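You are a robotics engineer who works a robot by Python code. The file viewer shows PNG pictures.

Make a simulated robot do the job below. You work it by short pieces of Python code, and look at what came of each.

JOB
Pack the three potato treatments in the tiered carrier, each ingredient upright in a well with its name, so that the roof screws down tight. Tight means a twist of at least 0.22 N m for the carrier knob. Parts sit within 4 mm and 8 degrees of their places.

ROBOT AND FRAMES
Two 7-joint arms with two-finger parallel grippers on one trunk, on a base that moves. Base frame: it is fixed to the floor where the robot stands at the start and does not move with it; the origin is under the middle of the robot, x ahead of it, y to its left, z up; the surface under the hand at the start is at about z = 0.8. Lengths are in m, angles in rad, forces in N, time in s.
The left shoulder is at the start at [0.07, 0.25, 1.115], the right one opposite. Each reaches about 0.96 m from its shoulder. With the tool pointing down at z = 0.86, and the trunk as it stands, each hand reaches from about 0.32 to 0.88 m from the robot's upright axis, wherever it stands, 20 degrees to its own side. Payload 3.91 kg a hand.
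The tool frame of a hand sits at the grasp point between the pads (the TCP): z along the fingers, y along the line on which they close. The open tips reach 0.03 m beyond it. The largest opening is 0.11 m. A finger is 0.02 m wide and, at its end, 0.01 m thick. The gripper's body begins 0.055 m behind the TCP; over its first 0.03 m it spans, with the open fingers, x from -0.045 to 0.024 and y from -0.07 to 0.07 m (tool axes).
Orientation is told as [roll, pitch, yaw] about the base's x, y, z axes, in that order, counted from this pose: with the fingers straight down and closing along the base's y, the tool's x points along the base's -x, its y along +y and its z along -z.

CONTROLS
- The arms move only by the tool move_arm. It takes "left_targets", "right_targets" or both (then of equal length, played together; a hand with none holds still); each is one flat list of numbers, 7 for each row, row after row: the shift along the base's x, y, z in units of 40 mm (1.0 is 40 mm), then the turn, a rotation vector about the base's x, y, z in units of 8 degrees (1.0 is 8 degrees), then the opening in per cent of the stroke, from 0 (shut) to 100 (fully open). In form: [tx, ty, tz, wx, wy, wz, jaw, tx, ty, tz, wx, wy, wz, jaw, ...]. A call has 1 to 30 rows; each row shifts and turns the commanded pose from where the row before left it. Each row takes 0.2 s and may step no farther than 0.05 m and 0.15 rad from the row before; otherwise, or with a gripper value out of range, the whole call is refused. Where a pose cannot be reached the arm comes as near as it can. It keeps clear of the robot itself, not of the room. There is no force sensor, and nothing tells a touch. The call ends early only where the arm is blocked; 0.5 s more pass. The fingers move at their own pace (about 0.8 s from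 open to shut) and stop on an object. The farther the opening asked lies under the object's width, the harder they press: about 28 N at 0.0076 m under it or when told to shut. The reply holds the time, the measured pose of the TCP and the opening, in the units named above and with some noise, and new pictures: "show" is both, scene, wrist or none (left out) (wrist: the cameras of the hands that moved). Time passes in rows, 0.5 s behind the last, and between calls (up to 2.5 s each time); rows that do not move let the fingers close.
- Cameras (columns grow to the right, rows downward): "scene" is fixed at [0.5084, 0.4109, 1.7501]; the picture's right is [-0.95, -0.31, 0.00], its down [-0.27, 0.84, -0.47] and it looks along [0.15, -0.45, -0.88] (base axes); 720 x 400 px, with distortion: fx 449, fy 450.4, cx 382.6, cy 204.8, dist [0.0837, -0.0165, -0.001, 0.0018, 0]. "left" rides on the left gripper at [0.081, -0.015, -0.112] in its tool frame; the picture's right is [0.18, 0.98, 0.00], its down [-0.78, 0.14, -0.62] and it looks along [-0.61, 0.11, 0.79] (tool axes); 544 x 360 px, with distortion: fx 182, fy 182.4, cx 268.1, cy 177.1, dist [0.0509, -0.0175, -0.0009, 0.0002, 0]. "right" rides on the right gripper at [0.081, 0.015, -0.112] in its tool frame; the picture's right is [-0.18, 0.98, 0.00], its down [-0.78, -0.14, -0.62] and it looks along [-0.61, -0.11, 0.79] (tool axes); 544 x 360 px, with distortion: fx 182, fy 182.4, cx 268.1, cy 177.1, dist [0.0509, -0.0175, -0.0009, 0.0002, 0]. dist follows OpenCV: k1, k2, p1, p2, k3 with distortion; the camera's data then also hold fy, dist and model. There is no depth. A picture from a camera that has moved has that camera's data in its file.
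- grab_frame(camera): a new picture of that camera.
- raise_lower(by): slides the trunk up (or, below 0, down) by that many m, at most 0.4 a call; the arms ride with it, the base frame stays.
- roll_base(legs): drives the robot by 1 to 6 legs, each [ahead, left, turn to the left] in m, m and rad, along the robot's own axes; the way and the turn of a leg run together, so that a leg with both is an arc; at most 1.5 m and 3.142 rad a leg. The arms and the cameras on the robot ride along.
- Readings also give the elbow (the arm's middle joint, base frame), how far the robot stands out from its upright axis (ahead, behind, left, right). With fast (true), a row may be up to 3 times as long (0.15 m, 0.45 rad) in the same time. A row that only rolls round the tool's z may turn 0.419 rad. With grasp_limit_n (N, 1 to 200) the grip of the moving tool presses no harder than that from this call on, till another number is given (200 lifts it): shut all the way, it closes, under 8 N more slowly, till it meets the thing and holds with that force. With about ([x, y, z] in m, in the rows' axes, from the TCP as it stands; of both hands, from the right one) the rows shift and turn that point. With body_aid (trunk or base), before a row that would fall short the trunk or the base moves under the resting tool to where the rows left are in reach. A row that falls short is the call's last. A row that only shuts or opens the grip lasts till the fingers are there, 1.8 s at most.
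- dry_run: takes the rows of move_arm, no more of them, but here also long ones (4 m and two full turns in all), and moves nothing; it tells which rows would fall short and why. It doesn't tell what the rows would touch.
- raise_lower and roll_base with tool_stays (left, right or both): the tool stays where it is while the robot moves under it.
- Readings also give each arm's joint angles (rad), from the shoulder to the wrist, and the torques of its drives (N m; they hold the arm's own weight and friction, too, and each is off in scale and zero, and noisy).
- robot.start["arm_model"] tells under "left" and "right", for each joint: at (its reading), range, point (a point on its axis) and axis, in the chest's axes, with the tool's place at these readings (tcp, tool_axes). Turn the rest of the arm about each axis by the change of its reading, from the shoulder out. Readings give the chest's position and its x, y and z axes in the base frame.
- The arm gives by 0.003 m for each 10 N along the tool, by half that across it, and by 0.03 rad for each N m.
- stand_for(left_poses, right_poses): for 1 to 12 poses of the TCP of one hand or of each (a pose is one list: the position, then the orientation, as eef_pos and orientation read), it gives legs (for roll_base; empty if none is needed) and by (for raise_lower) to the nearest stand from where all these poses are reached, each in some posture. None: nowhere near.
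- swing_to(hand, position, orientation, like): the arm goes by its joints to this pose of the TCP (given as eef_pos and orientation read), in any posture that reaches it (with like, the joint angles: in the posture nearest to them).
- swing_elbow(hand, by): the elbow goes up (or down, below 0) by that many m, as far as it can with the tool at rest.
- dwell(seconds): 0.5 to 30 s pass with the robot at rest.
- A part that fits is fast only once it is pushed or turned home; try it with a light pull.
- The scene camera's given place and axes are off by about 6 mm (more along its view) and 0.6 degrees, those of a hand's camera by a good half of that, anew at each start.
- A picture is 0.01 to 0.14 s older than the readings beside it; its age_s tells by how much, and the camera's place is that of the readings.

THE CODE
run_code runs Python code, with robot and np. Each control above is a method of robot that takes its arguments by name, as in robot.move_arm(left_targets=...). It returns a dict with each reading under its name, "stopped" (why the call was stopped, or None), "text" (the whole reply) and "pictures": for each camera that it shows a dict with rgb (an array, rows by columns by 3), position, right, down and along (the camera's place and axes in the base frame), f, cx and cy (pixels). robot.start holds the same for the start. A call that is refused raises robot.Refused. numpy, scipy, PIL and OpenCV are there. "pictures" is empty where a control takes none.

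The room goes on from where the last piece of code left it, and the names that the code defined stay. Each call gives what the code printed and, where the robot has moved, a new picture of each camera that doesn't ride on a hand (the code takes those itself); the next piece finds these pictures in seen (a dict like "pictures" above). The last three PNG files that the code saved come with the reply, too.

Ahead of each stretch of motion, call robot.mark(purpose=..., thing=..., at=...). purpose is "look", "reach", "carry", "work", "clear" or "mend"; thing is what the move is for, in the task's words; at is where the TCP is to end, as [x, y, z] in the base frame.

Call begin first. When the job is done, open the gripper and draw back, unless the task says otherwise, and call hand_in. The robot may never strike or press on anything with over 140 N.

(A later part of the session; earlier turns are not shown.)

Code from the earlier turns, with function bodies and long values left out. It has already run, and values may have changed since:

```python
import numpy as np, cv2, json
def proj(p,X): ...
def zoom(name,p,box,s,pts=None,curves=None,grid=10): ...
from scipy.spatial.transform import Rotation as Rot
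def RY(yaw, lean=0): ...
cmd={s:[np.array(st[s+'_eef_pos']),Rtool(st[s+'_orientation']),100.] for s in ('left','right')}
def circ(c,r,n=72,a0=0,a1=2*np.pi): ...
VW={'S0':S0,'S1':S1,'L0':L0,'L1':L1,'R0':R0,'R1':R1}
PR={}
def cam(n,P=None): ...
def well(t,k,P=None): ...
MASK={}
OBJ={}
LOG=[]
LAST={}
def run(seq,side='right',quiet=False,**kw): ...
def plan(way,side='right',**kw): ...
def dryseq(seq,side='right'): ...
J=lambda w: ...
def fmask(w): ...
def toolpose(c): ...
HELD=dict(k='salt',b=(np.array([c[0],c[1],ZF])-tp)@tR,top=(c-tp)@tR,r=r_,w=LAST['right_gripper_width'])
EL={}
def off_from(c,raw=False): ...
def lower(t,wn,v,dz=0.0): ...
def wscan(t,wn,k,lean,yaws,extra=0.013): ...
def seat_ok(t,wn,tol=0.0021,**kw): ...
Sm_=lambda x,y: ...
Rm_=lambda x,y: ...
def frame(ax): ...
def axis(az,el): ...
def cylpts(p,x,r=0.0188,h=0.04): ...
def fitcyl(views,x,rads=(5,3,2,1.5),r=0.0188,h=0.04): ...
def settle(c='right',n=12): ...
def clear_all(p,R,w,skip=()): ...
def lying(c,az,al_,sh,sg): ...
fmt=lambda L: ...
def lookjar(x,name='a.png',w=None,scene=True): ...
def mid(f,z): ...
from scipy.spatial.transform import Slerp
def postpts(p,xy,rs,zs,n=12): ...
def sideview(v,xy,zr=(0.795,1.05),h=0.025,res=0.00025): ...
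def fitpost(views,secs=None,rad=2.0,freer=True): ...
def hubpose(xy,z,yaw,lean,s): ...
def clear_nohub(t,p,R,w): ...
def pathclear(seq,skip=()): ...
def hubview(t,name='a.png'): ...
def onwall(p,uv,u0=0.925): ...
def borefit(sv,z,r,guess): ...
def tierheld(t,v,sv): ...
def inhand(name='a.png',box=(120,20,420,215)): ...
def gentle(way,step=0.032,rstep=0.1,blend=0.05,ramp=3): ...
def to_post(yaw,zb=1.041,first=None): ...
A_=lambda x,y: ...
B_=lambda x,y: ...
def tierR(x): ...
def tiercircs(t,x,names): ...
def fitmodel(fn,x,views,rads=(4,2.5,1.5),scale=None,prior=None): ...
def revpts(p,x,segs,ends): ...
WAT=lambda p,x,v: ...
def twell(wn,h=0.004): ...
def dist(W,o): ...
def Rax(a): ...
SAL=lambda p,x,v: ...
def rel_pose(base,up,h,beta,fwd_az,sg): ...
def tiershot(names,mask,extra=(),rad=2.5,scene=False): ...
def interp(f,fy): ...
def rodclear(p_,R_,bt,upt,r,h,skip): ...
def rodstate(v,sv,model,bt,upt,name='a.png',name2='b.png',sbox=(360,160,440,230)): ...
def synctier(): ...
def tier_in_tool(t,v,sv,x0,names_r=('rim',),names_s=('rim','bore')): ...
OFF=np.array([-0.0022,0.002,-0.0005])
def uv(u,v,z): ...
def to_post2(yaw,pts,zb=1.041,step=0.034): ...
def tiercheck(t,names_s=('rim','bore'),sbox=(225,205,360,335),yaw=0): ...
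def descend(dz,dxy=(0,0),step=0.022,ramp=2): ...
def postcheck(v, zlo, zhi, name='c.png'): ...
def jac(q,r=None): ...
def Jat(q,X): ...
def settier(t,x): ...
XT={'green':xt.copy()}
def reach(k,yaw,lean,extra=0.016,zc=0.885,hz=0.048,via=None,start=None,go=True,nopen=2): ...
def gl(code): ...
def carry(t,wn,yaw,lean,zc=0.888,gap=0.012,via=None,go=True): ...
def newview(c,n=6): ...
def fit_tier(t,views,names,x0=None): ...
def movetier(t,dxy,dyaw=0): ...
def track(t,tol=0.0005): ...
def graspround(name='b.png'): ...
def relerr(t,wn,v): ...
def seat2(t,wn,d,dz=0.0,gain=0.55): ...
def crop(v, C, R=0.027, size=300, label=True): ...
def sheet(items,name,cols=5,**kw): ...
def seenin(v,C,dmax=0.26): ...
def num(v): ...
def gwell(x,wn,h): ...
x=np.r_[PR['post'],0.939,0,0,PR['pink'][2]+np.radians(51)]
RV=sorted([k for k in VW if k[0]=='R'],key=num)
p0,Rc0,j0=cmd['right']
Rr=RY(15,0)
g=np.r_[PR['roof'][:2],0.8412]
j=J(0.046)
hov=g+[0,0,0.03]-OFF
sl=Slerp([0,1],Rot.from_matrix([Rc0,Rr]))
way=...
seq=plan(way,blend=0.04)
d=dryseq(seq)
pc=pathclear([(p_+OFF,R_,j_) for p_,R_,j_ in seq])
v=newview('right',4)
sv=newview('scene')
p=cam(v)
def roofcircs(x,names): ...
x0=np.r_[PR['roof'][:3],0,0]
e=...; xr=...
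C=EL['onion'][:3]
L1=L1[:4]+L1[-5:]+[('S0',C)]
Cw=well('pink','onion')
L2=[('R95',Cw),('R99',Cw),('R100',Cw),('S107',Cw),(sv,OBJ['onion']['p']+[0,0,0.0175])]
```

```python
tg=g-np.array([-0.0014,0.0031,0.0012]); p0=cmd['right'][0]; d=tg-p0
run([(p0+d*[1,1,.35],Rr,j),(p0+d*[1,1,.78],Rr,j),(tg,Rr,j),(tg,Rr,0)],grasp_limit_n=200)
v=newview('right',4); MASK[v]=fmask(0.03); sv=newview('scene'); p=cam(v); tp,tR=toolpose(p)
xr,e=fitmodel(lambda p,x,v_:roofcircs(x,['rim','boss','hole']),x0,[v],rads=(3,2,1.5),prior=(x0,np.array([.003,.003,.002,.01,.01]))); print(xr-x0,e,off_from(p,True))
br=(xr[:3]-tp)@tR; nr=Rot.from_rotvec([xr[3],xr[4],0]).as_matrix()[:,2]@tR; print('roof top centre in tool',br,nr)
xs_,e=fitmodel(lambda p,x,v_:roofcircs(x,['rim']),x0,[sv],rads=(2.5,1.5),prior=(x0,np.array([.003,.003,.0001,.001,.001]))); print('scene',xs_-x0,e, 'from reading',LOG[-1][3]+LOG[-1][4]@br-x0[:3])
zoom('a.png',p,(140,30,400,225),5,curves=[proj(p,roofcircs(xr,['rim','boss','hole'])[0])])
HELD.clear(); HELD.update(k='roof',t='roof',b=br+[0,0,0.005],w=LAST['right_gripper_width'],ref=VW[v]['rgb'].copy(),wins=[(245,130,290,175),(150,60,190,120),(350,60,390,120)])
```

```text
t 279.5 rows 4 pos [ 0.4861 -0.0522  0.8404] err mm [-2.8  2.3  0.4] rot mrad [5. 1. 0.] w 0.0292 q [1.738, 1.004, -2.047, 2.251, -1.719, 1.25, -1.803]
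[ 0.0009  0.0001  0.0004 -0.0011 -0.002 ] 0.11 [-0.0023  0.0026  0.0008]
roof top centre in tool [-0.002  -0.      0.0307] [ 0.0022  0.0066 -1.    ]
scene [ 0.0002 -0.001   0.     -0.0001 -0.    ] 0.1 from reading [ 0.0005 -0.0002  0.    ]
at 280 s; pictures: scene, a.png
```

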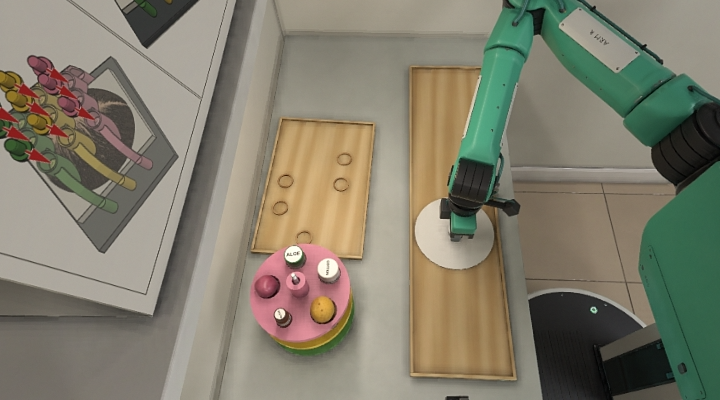

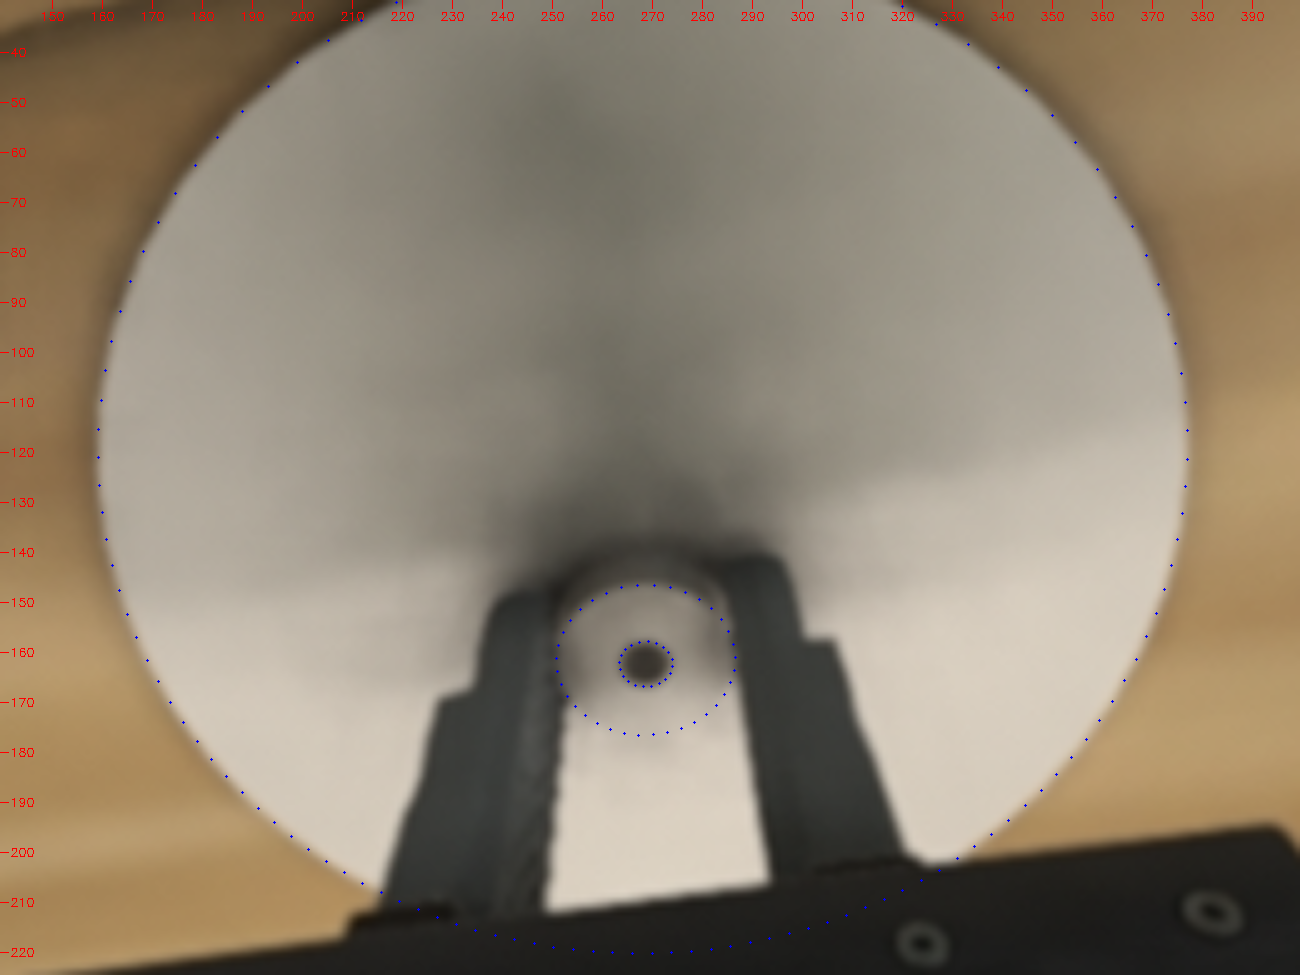

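```python
def to_post3(Rp,pts,zb,step=0.036,rad=(0.09,0.075,0.06,0.045,0.03,0.015),blend=0.05):
    p0,Rc0,_=cmd['right']; b=HELD['b']; sl=Slerp([0,1],Rot.from_matrix([Rc0,Rp]))
    pts=pts+[(np.r_[PR['post'],zb],1.0)]
    way=[(B-sl(f).as_matrix()@b-OFFP,sl(f).as_matrix(),0) for B,f in pts]
    seq=gentle(way,step=step,blend=blend); cl=[]
    for p_,R_,_ in seq:
        B=p_+OFFP+R_@b; W=np.vstack([circ(B,r,60) for r in rad])
        cl.append(min((round(dist(W,o)*1000),k[:6]) for k,o in OBJ.items() if k!=HELD['k']))
    d_=dryseq(seq); print(len(seq),d_,cl); assert d_.startswith('every') and len(seq)<=30 and min(cl)[0]>=6; return seq
OFFP=np.array([-0.003,0.002,0.0005])
seq=to_post3(Rr,[(uv(0.455,-0.187,0.84),0),(uv(0.55,-0.125,0.93),0.3),(uv(0.615,-0.085,1.062),0.6),(uv(0.735,-0.015,1.052),1)],1.038)
robot.mark(purpose='carry',thing='roof',at=[0.726,0.218,1.037])
run(seq); assert LAST['right_gripper_width']>0.027
def roofcheck(sbox=(215,195,360,340)):
    global br
    v=newview('right',4); MASK[v]=fmask(0.03); sv=newview('scene'); p=cam(v); tp,tR=toolpose(p)
    x0=np.r_[tp+tR@br,0,0]
    xr,e=fitmodel(lambda p,x,v_:roofcircs(x,['rim','boss','hole']),x0,[v],rads=(3,2,1.5),prior=(x0,np.array([.003,.003,.002,.02,.02])))
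    b2=(xr[:3]-tp)@tR; Xr=LOG[-1][3]+LOG[-1][4]@b2; P_=np.r_[PR['post'],0]
    x1=np.r_[0.5*(Xr+xr[:3]),xr[3:]]
    xs_,e2=fitmodel(lambda p,x,v_:roofcircs(x,['rim']),x1,[sv],rads=(2.5,1.5),prior=(x1,np.array([.003,.003,.00003,.0003,.0003])))
    print('in tool',b2,'tilt',np.degrees(xr[3:]),e,'| top-post cam',xr[:3]-P_,'reading',Xr-P_,'scene',xs_[:3]-P_,e2)
    zoom('a.png',p,(140,30,400,225),5,curves=[proj(p,roofcircs(xr,['rim','boss','hole'])[0])])
    ps=cam(sv); zoom('b.png',ps,sbox,7,curves=[proj(ps,roofcircs(xs_,['rim'])[0])],pts=[proj(ps,np.r_[PR['post'],1.028])])
    return v,sv
v,sv=roofcheck(); print(LAST['right_joint torques'])
```

```text
17 every row is in reach [(20, 'knob'), (23, 'knob'), (44, 'knob'), (78, 'knob'), (104, 'tier_y'), (80, 'tier_p'), (56, 'tier_p'), (44, 'tier_p'), (38, 'jarA'), (51, 'jarA'), (65, 'post'), (39, 'post'), (27, 'post'), (25, 'post'), (20, 'post'), (13, 'post'), (14, 'post')]
t 283.4 rows 17 pos [0.7254 0.2207 1.0738] err mm [-2.9  5.1  0.6] rot mrad [3. 1. 0.] w 0.0292 q [1.873, 0.178, -1.775, 0.897, -1.246, 1.635, -2.353]
in tool [-0.0021 -0.      0.0308] tilt [-0.2457 -0.1705] 0.1 | top-post cam [0.0002 0.0029 1.0437] reading [0.0001 0.0032 1.043 ] scene [0.0002 0.0029 1.0434] 0.18
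[29.8, -1.67, 4.57, -2.79, -0.07, -0.24, 0.27]
at 283 s; pictures: scene, a.png, b.png
```

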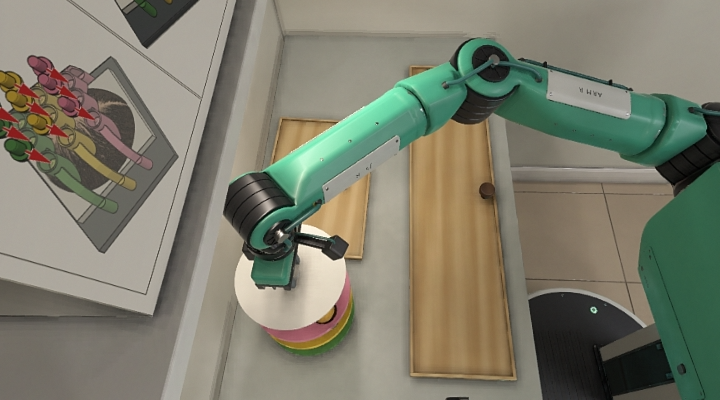

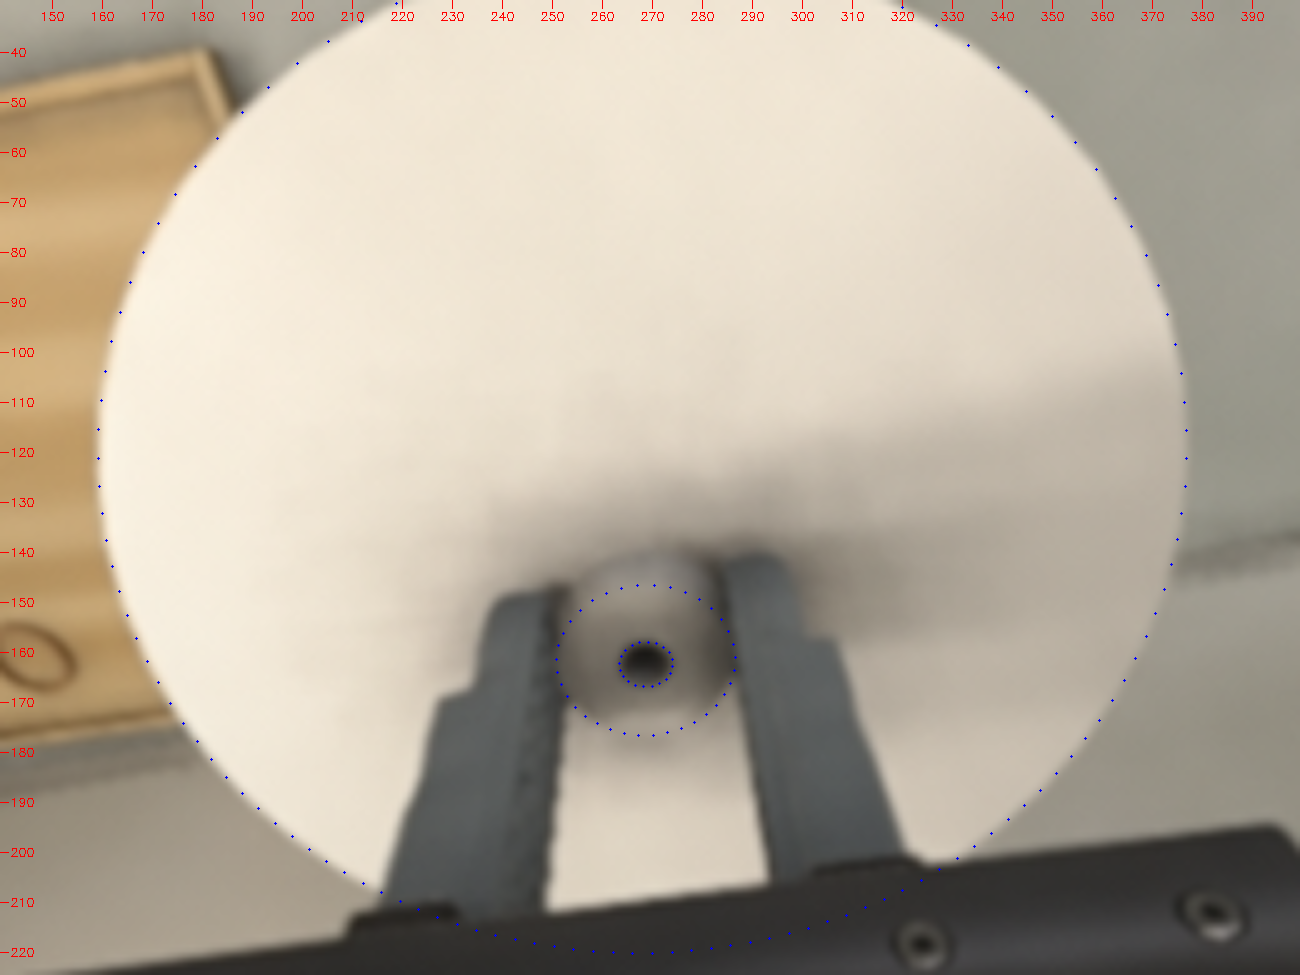

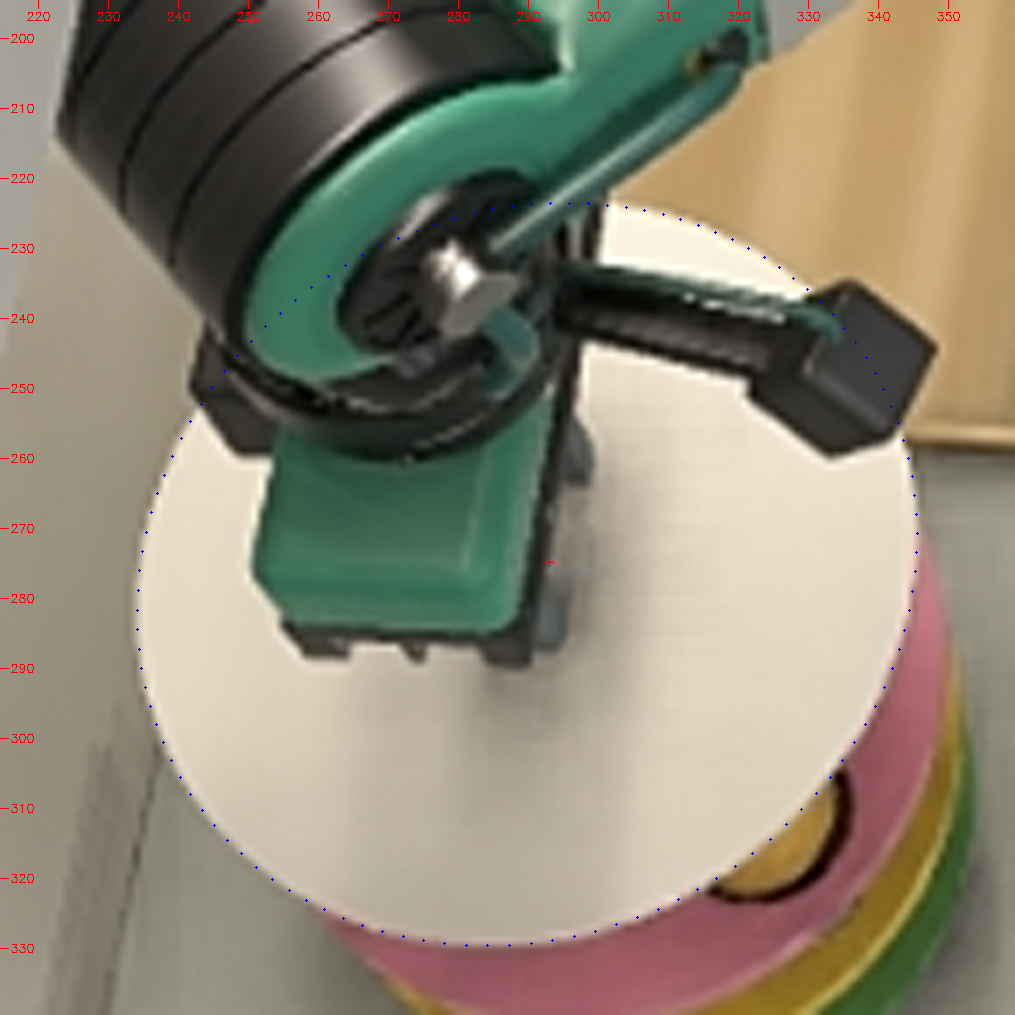

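```python
ps=cam('S117'); zoom('c.png',ps,(280,262,312,294),30,pts=[proj(ps,np.r_[PR['post'],z]) for z in (1.028,1.001)],curves=[proj(ps,circ(np.r_[PR['post'],1.001],r,30)) for r in (0.0066,0.0162)]+[proj(ps,circ(np.r_[PR['post'],1.028],0.0038,16))])
p0,Rc0,_=cmd['right']; d=np.array([0.0,-0.0018,-0.0065])
run([(p0+d*[1,1,.55],Rc0,0),(p0+d,Rc0,0)])
v,sv=roofcheck(); print(LAST['right_joint torques'])
```

```text
t 284.7 rows 2 pos [0.7257 0.2173 1.0671] err mm [-2.6  3.5  0.4] rot mrad [3. 1. 0.] w 0.0292 q [1.868, 0.19, -1.777, 0.916, -1.251, 1.627, -2.347]
in tool [-0.0021 -0.0001  0.0307] tilt [-0.1863 -0.0218] 0.11 | top-post cam [0.0004 0.0003 1.0373] reading [ 0.0005 -0.0002  1.0364] scene [ 0.0005 -0.0007  1.0368] 0.18
[29.75, -2.52, 5.5, -2.41, 0.05, -0.08, 0.14]
at 285 s; pictures: scene, c.png, a.png, b.png
```

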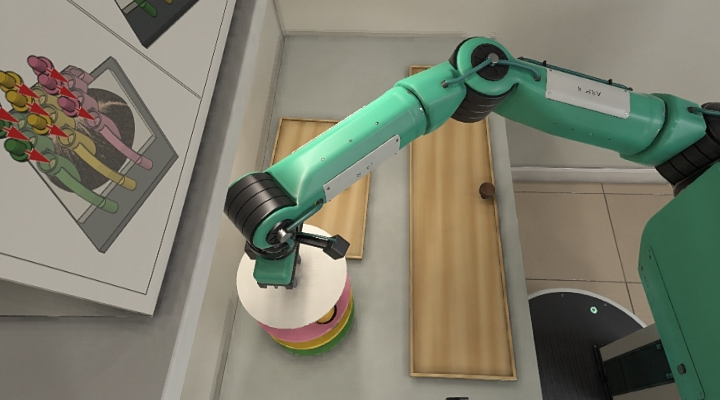

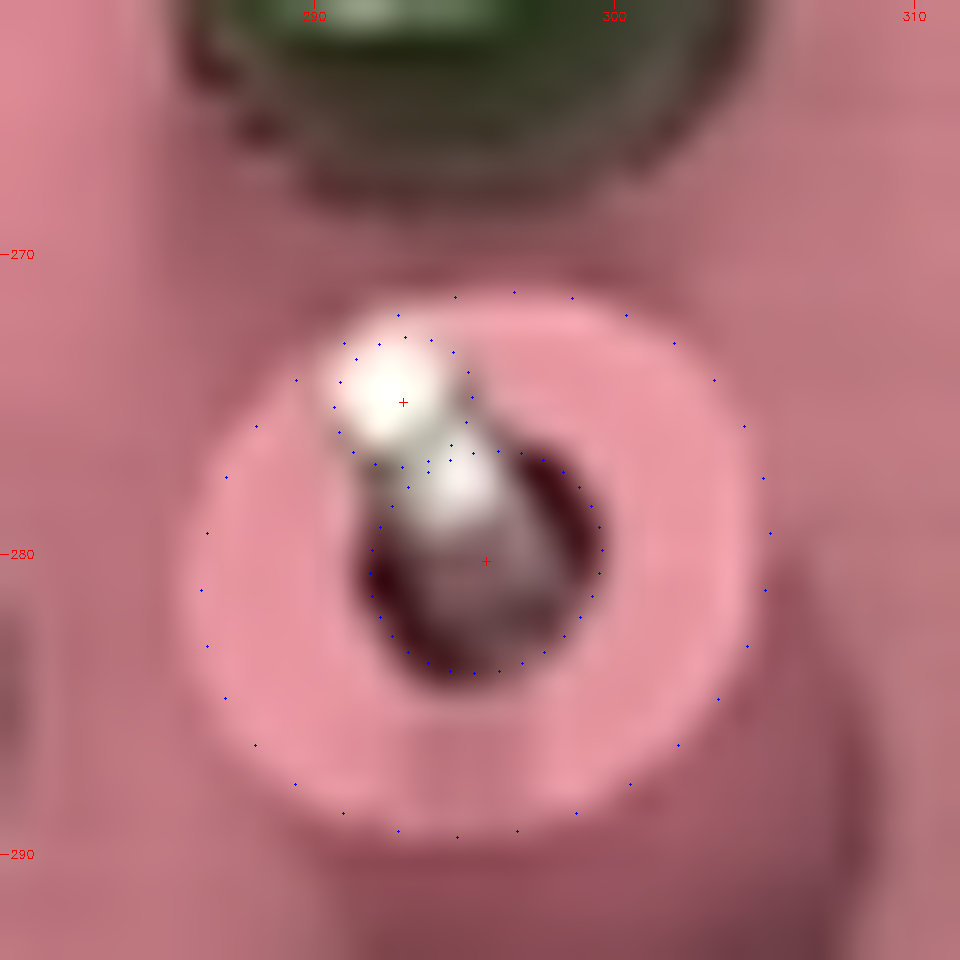

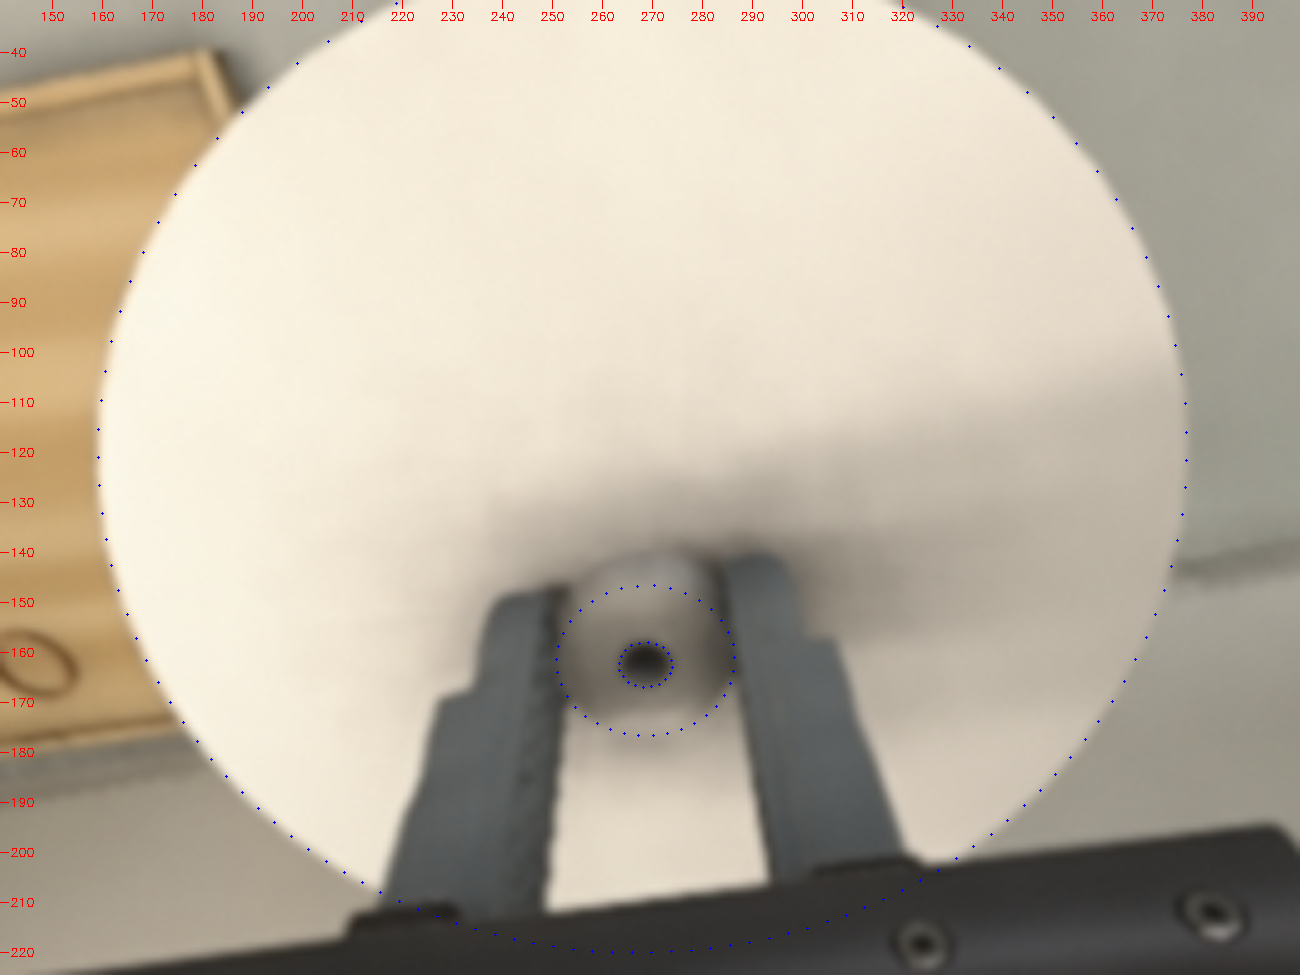

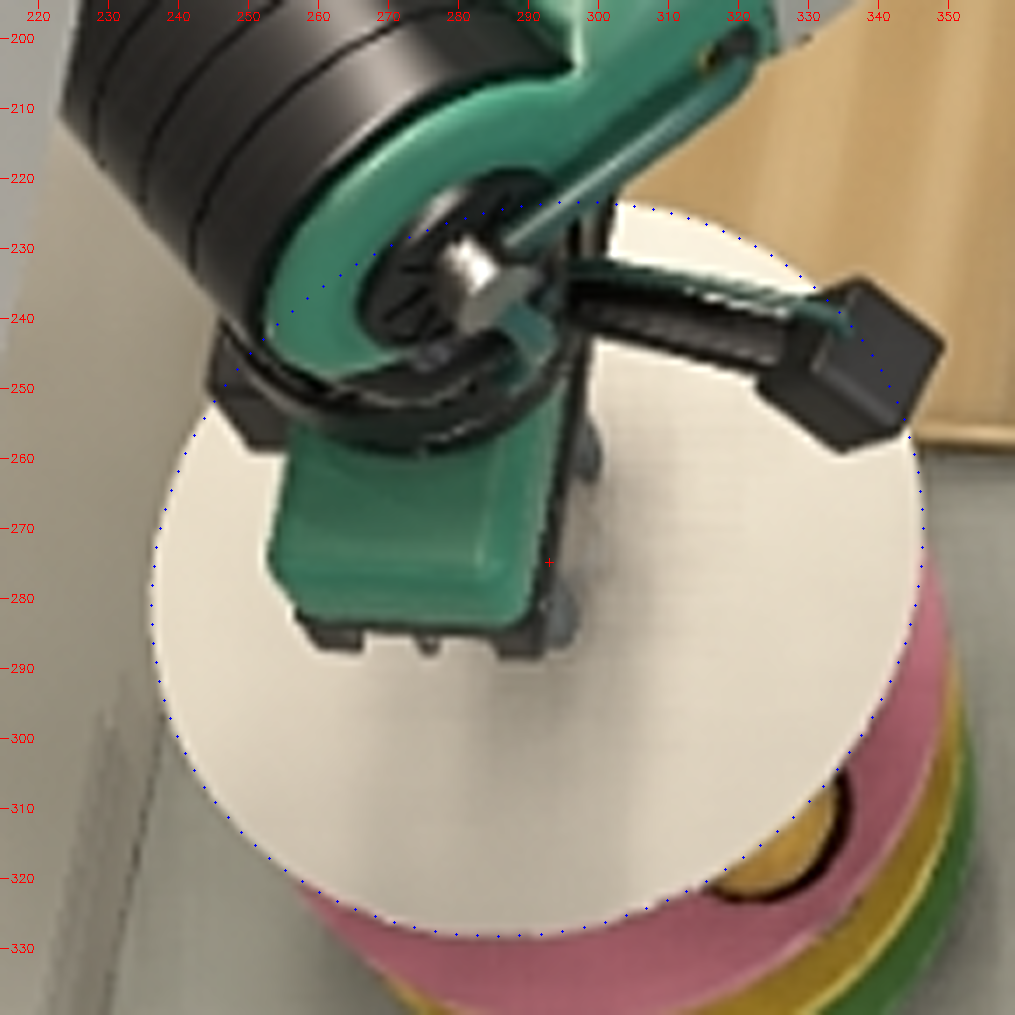

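```python
p0,Rc0,_=cmd['right']; d=np.array([0.0,0.0005,-0.013])
run([(p0+d*[1,1,f],Rc0,0) for f in (0.25,0.6,1.0)])
v,sv=roofcheck(); print(LAST['right_joint torques'])
```

```text
t 285.8 rows 3 pos [0.725  0.2178 1.0545] err mm [-3.3  3.5  0.8] rot mrad [3. 1. 0.] w 0.0292 q [1.85, 0.194, -1.78, 0.927, -1.26, 1.607, -2.34]
in tool [-0.0021 -0.      0.0307] tilt [-0.295  -0.1042] 0.11 | top-post cam [0.0002 0.0013 1.0242] reading [-0.0003  0.0003  1.0238] scene [0.0005 0.0007 1.024 ] 0.11
[29.24, -1.52, 4.45, -2.57, 0.07, -0.2, 0.11]
at 286 s; pictures: scene, a.png, b.png
```

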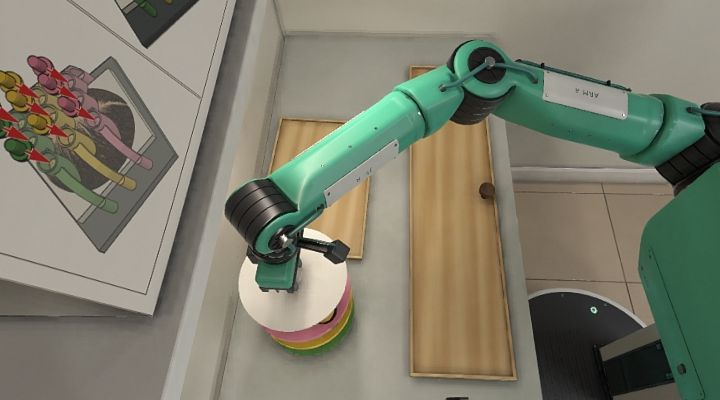

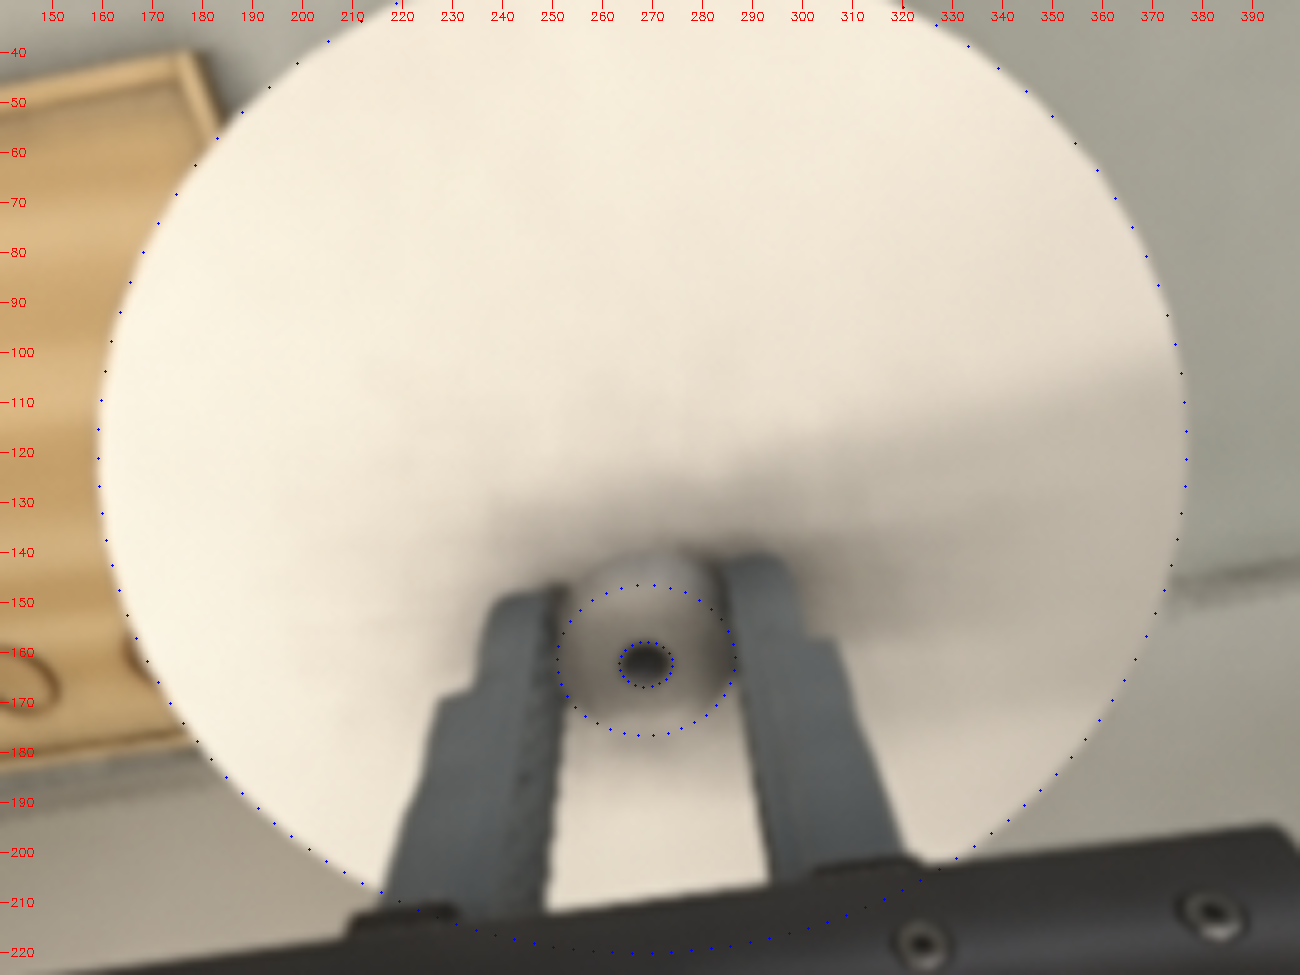

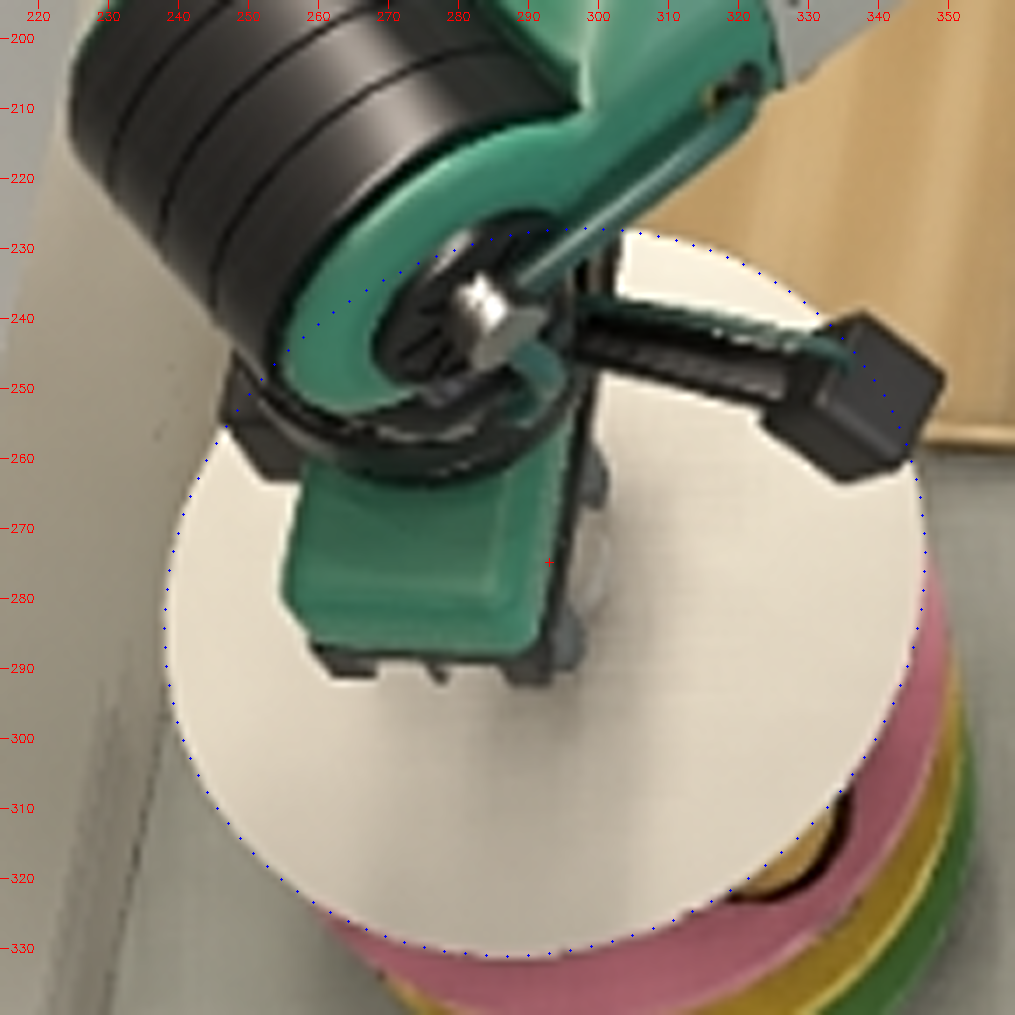

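```python
p0,Rc0,_=cmd['right']; d=np.array([0.0,-0.0004,1.0045-1.024])
run([(p0+d*[1,1,f],Rc0,0) for f in (0.3,0.7,0.92,1.0)])
v,sv=roofcheck(); print(LAST['right_joint torques'])
```

```text
t 286.8 rows 4 pos [0.7265 0.2172 1.0342] err mm [-1.8  3.3 -0. ] rot mrad [5. 1. 0.] w 0.0292 q [1.829, 0.206, -1.787, 0.956, -1.272, 1.58, -2.327]
in tool [-0.0021 -0.0002  0.0306] tilt [0.0008 0.0746] 0.13 | top-post cam [0.0007 0.0001 1.0052] reading [ 0.0013 -0.0003  1.0036] scene [-0.0004 -0.0003  1.0044] 0.2
[29.62, -2.78, 5.22, -4.06, -0.07, -0.03, 0.06]
at 287 s; pictures: scene, a.png, b.png
```

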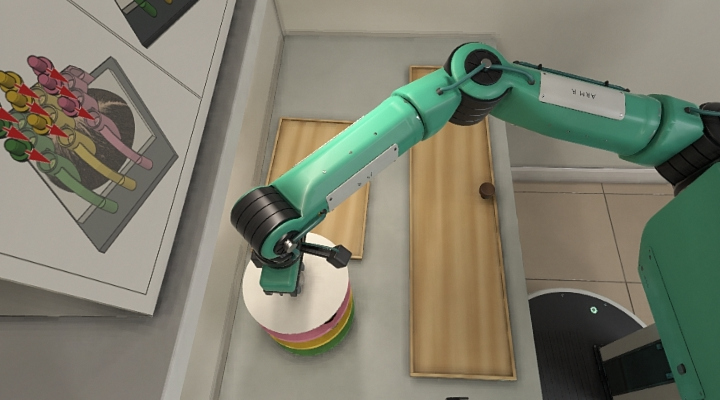

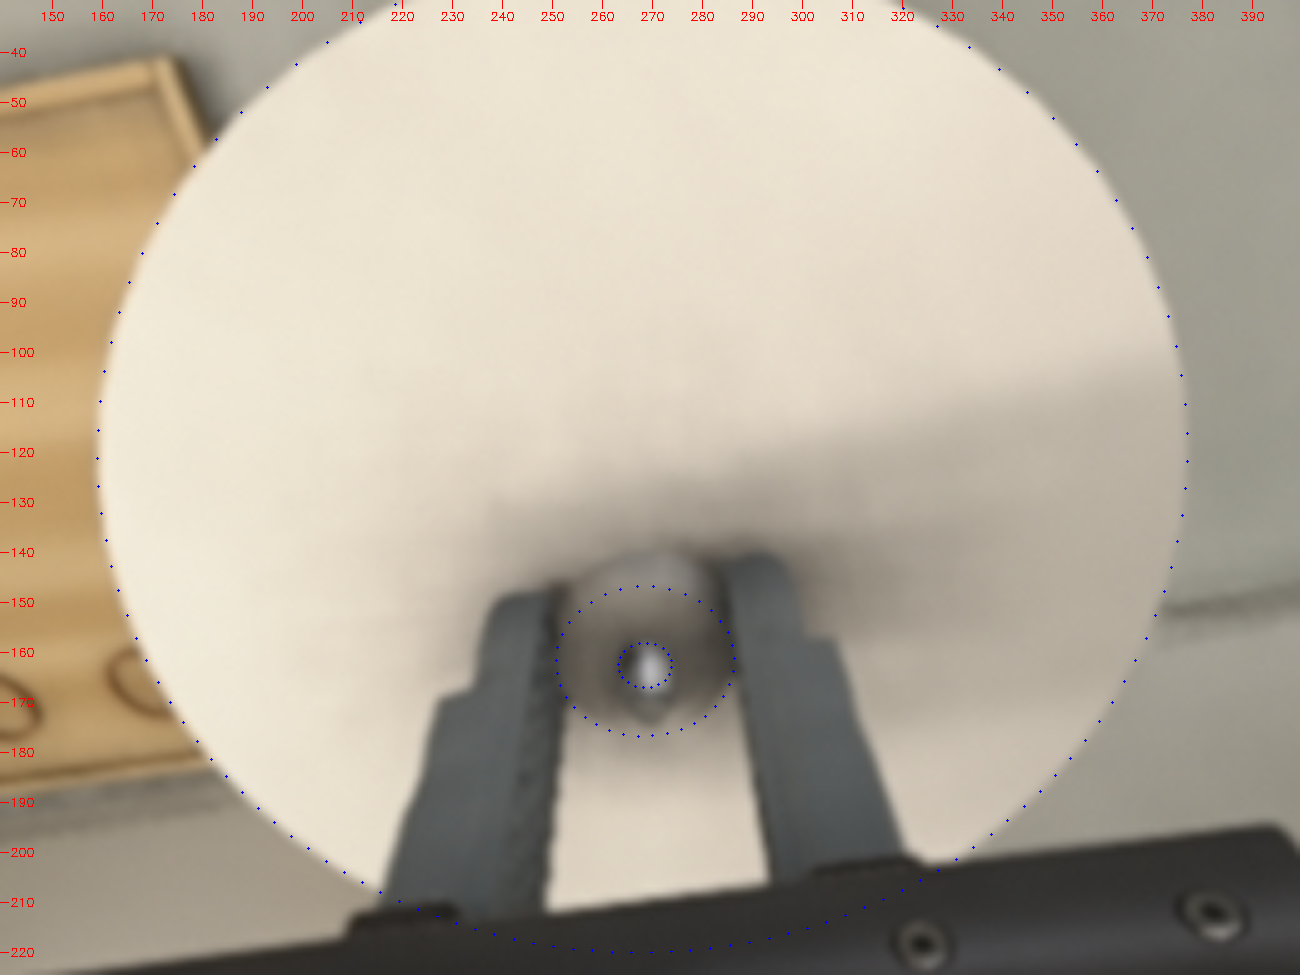

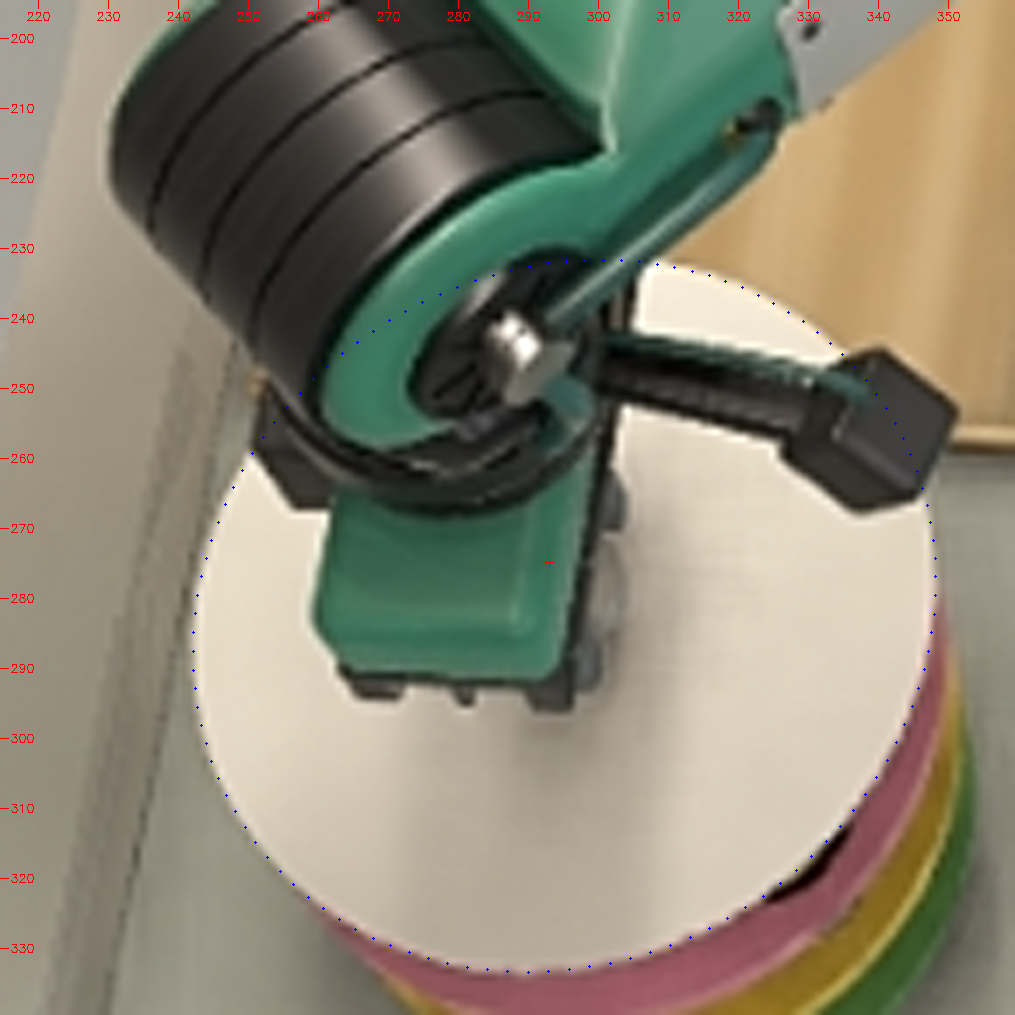

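```python
p0,Rc0,_=cmd['right']; j=J(0.05)
robot.mark(purpose='clear',thing='roof',at=[0.726,0.217,1.034])
run([(p0,Rc0,J(0.046))],quiet=True)
vroof=newview('right',3)
OBJ['roof']['p']=np.r_[PR['post'],1.0]
Rk=RY(38,0); g=np.r_[PR['knob'][:2],0.853]; hov=g+[0,0,0.034]-OFF; sl=Slerp([0,1],Rot.from_matrix([Rc0,Rk]))
way=[(p0+[0,0,0.048],Rc0,J(0.046)),(np.array([0.63,0.09,1.07]),sl(0.3).as_matrix(),j),(hov+[0.012,0.016,0.035],Rk,j),(hov,Rk,j)]
seq=plan(way,blend=0.04); d=dryseq(seq); pc=pathclear([(p_+OFF,R_,j_) for p_,R_,j_ in seq if np.hypot(*(p_[:2]-PR['post']))<0.3 or np.hypot(*(p_[:2]-g[:2]))<0.3]); print(len(seq),d,pc)
assert d.startswith('every') and min(c for _,c in pc)>=3
robot.mark(purpose='reach',thing='carrier knob',at=[float(a) for a in g])
run(seq)
v=newview('right',4); MASK[v]=fmask(0.05); sv=newview('scene'); p=cam(v)
zoom('a.png',p,(190,70,350,215),7,curves=[proj(p,circ(np.r_[PR['knob'][:2],z],r,30)) for z,r in ((0.8365,0.0175),(0.824,0.0175),(0.8045,0.0095))])
ps=cam(sv); zoom('b.png',ps,(230,215,365,360),7,pts=[proj(ps,np.r_[PR['post'],1.028])])
xs_,e2=fitmodel(lambda p,x,v_:roofcircs(x,['rim','boss']),np.r_[PR['post'],1.004,0,0],[sv],rads=(2.5,1.5),prior=(np.r_[PR['post'],1.004,0,0],np.array([.0005,.0005,.003,.02,.02]))); print(xs_,e2)
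```

```text
16 every row is in reach [('roof', 8), ('post', 23), ('roof', 38), ('roof', 38), ('roof', 42), ('roof', 65), ('roof', 96), ('roof', 130), ('roof', 152), ('roof', 176), ('knob', 148), ('knob', 115), ('knob', 85), ('knob', 60), ('knob', 32), ('knob', 20)]
t 291.6 rows 16 pos [ 0.4401 -0.1682  0.8888] err mm [-3.7  3.6  1.3] rot mrad [ 0.  1. -0.] w 0.0508 q [1.798, 1.449, -1.967, 2.466, -1.688, 1.442, -2.435]
[ 0.7272  0.2177  1.0048 -0.0066 -0.0033] 0.1
at 292 s; pictures: scene, a.png, b.png
```

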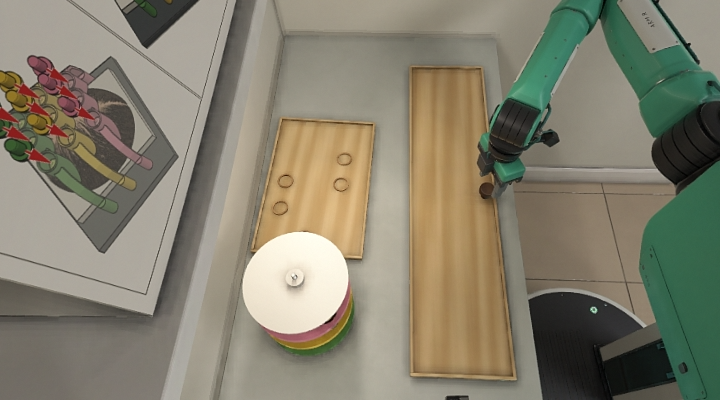

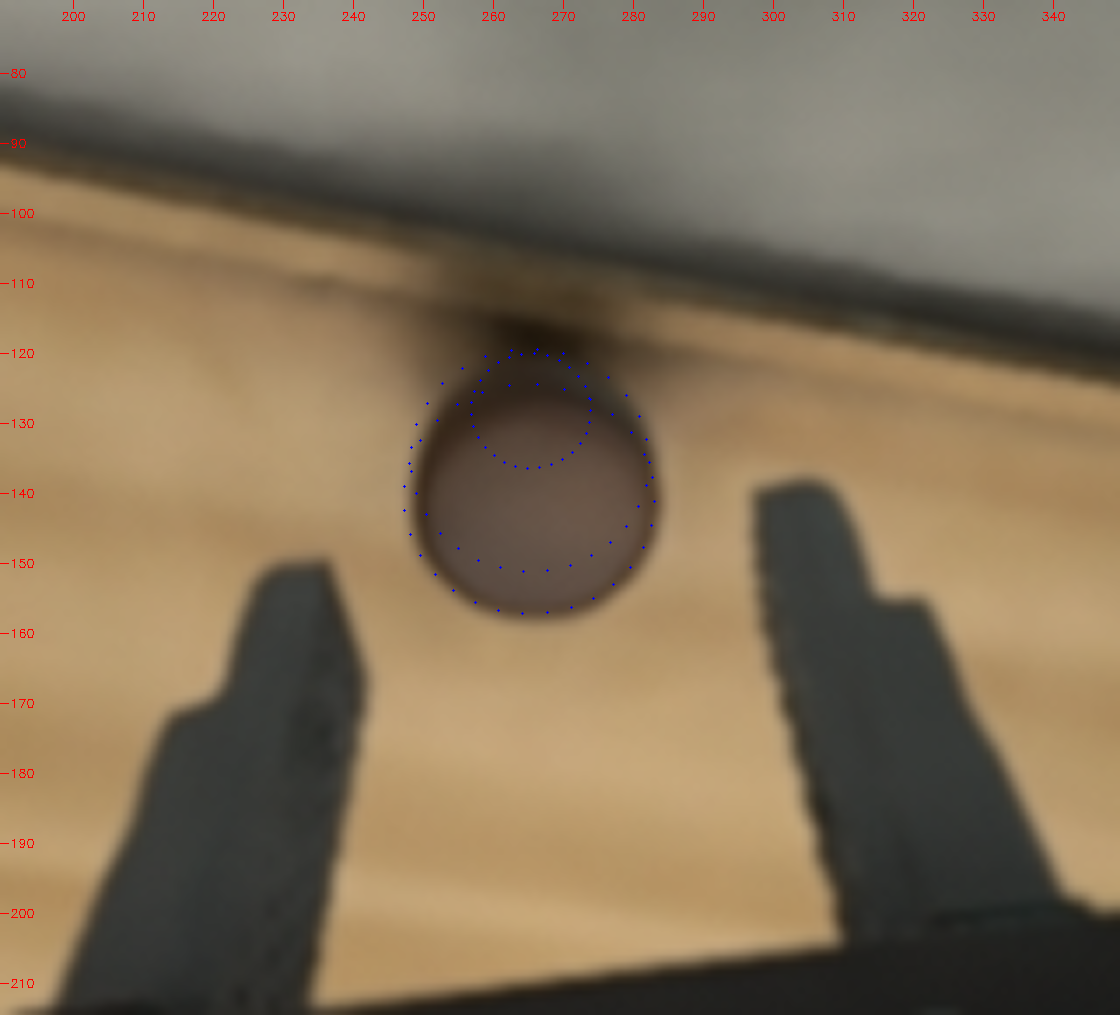

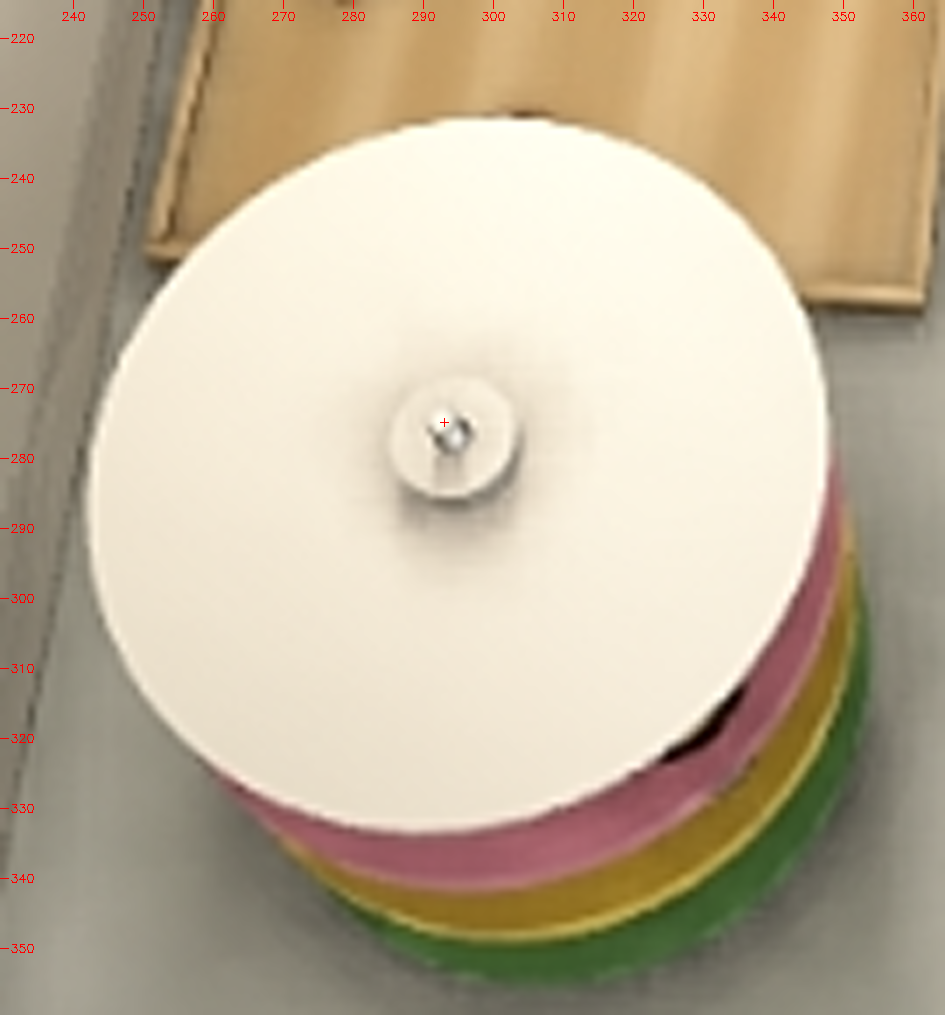

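```python
def knobfit(v,c0,name=None,box_=(190,90,350,225)):
    p=cam(v)
    def fn(p,x,v_):
        o=np.array(p['position']); az=np.arctan2(x[1]-o[1],x[0]-o[0]); a=az+np.linspace(-1.5,1.5,30); b=az+np.pi+np.linspace(-1.1,1.1,14)
        X=np.vstack([np.c_[x[0]+.0177*np.cos(a),x[1]+.0177*np.sin(a),0*a+x[2]-0.002],np.c_[x[0]+.018*np.cos(b),x[1]+.018*np.sin(b),0*b+x[2]-0.0125]]); ab=np.r_[a,b]
        return X,np.c_[-np.sin(ab),np.cos(ab),0*ab]
    x,e=fitmodel(fn,c0,[v],rads=(2.5,1.5),prior=(c0,np.array([.003,.003,.0002])),scale=[.001]*3)
    if name: zoom(name,p,box_,7,curves=[proj(p,fn(p,x,v)[0])])
    tp,tR=toolpose(p); return x,(x-tp)@tR,e
xk,bk,e=knobfit(v,np.r_[PR['knob'][:2],0.8385+0.0005]); print(xk,bk,e,off_from(p,True))
g=np.r_[0.5*(xk[:2]+PR['knob'][:2]),0.853]
tg=g-np.array([-0.0028,0.0028,0.0008]); p0=cmd['right'][0]; d=tg-p0
run([(p0+d*[1,1,.35],Rk,j),(p0+d*[1,1,.78],Rk,j),(tg,Rk,j),(tg,Rk,0)],grasp_limit_n=200)
v=newview('right',4); MASK[v]=fmask(0.035); p=cam(v)
xk,bk,e=knobfit(v,np.r_[xk[:2],0.8385],'a.png'); print(xk,bk,e,off_from(p,True),LAST['right_joint torques'])
```

```text
[ 0.4432 -0.1679  0.8363] [-0.0019 -0.0023  0.0522] 0.1 [-0.0035  0.0045  0.001 ]
t 293.5 rows 4 pos [ 0.4415 -0.168   0.8532] err mm [-3.7  3.6  1. ] rot mrad [ 2.  2. -0.] w 0.0341 q [1.74, 1.438, -2.002, 2.449, -1.761, 1.384, -2.429]
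[ 0.4418 -0.1672  0.8386] [-0.0006 -0.0002  0.017 ] 0.12 [-0.004   0.0042  0.0034] [8.43, -6.53, 4.31, 1.8, 0.04, 0.0, 0.2]
at 294 s; pictures: scene, a.png
```

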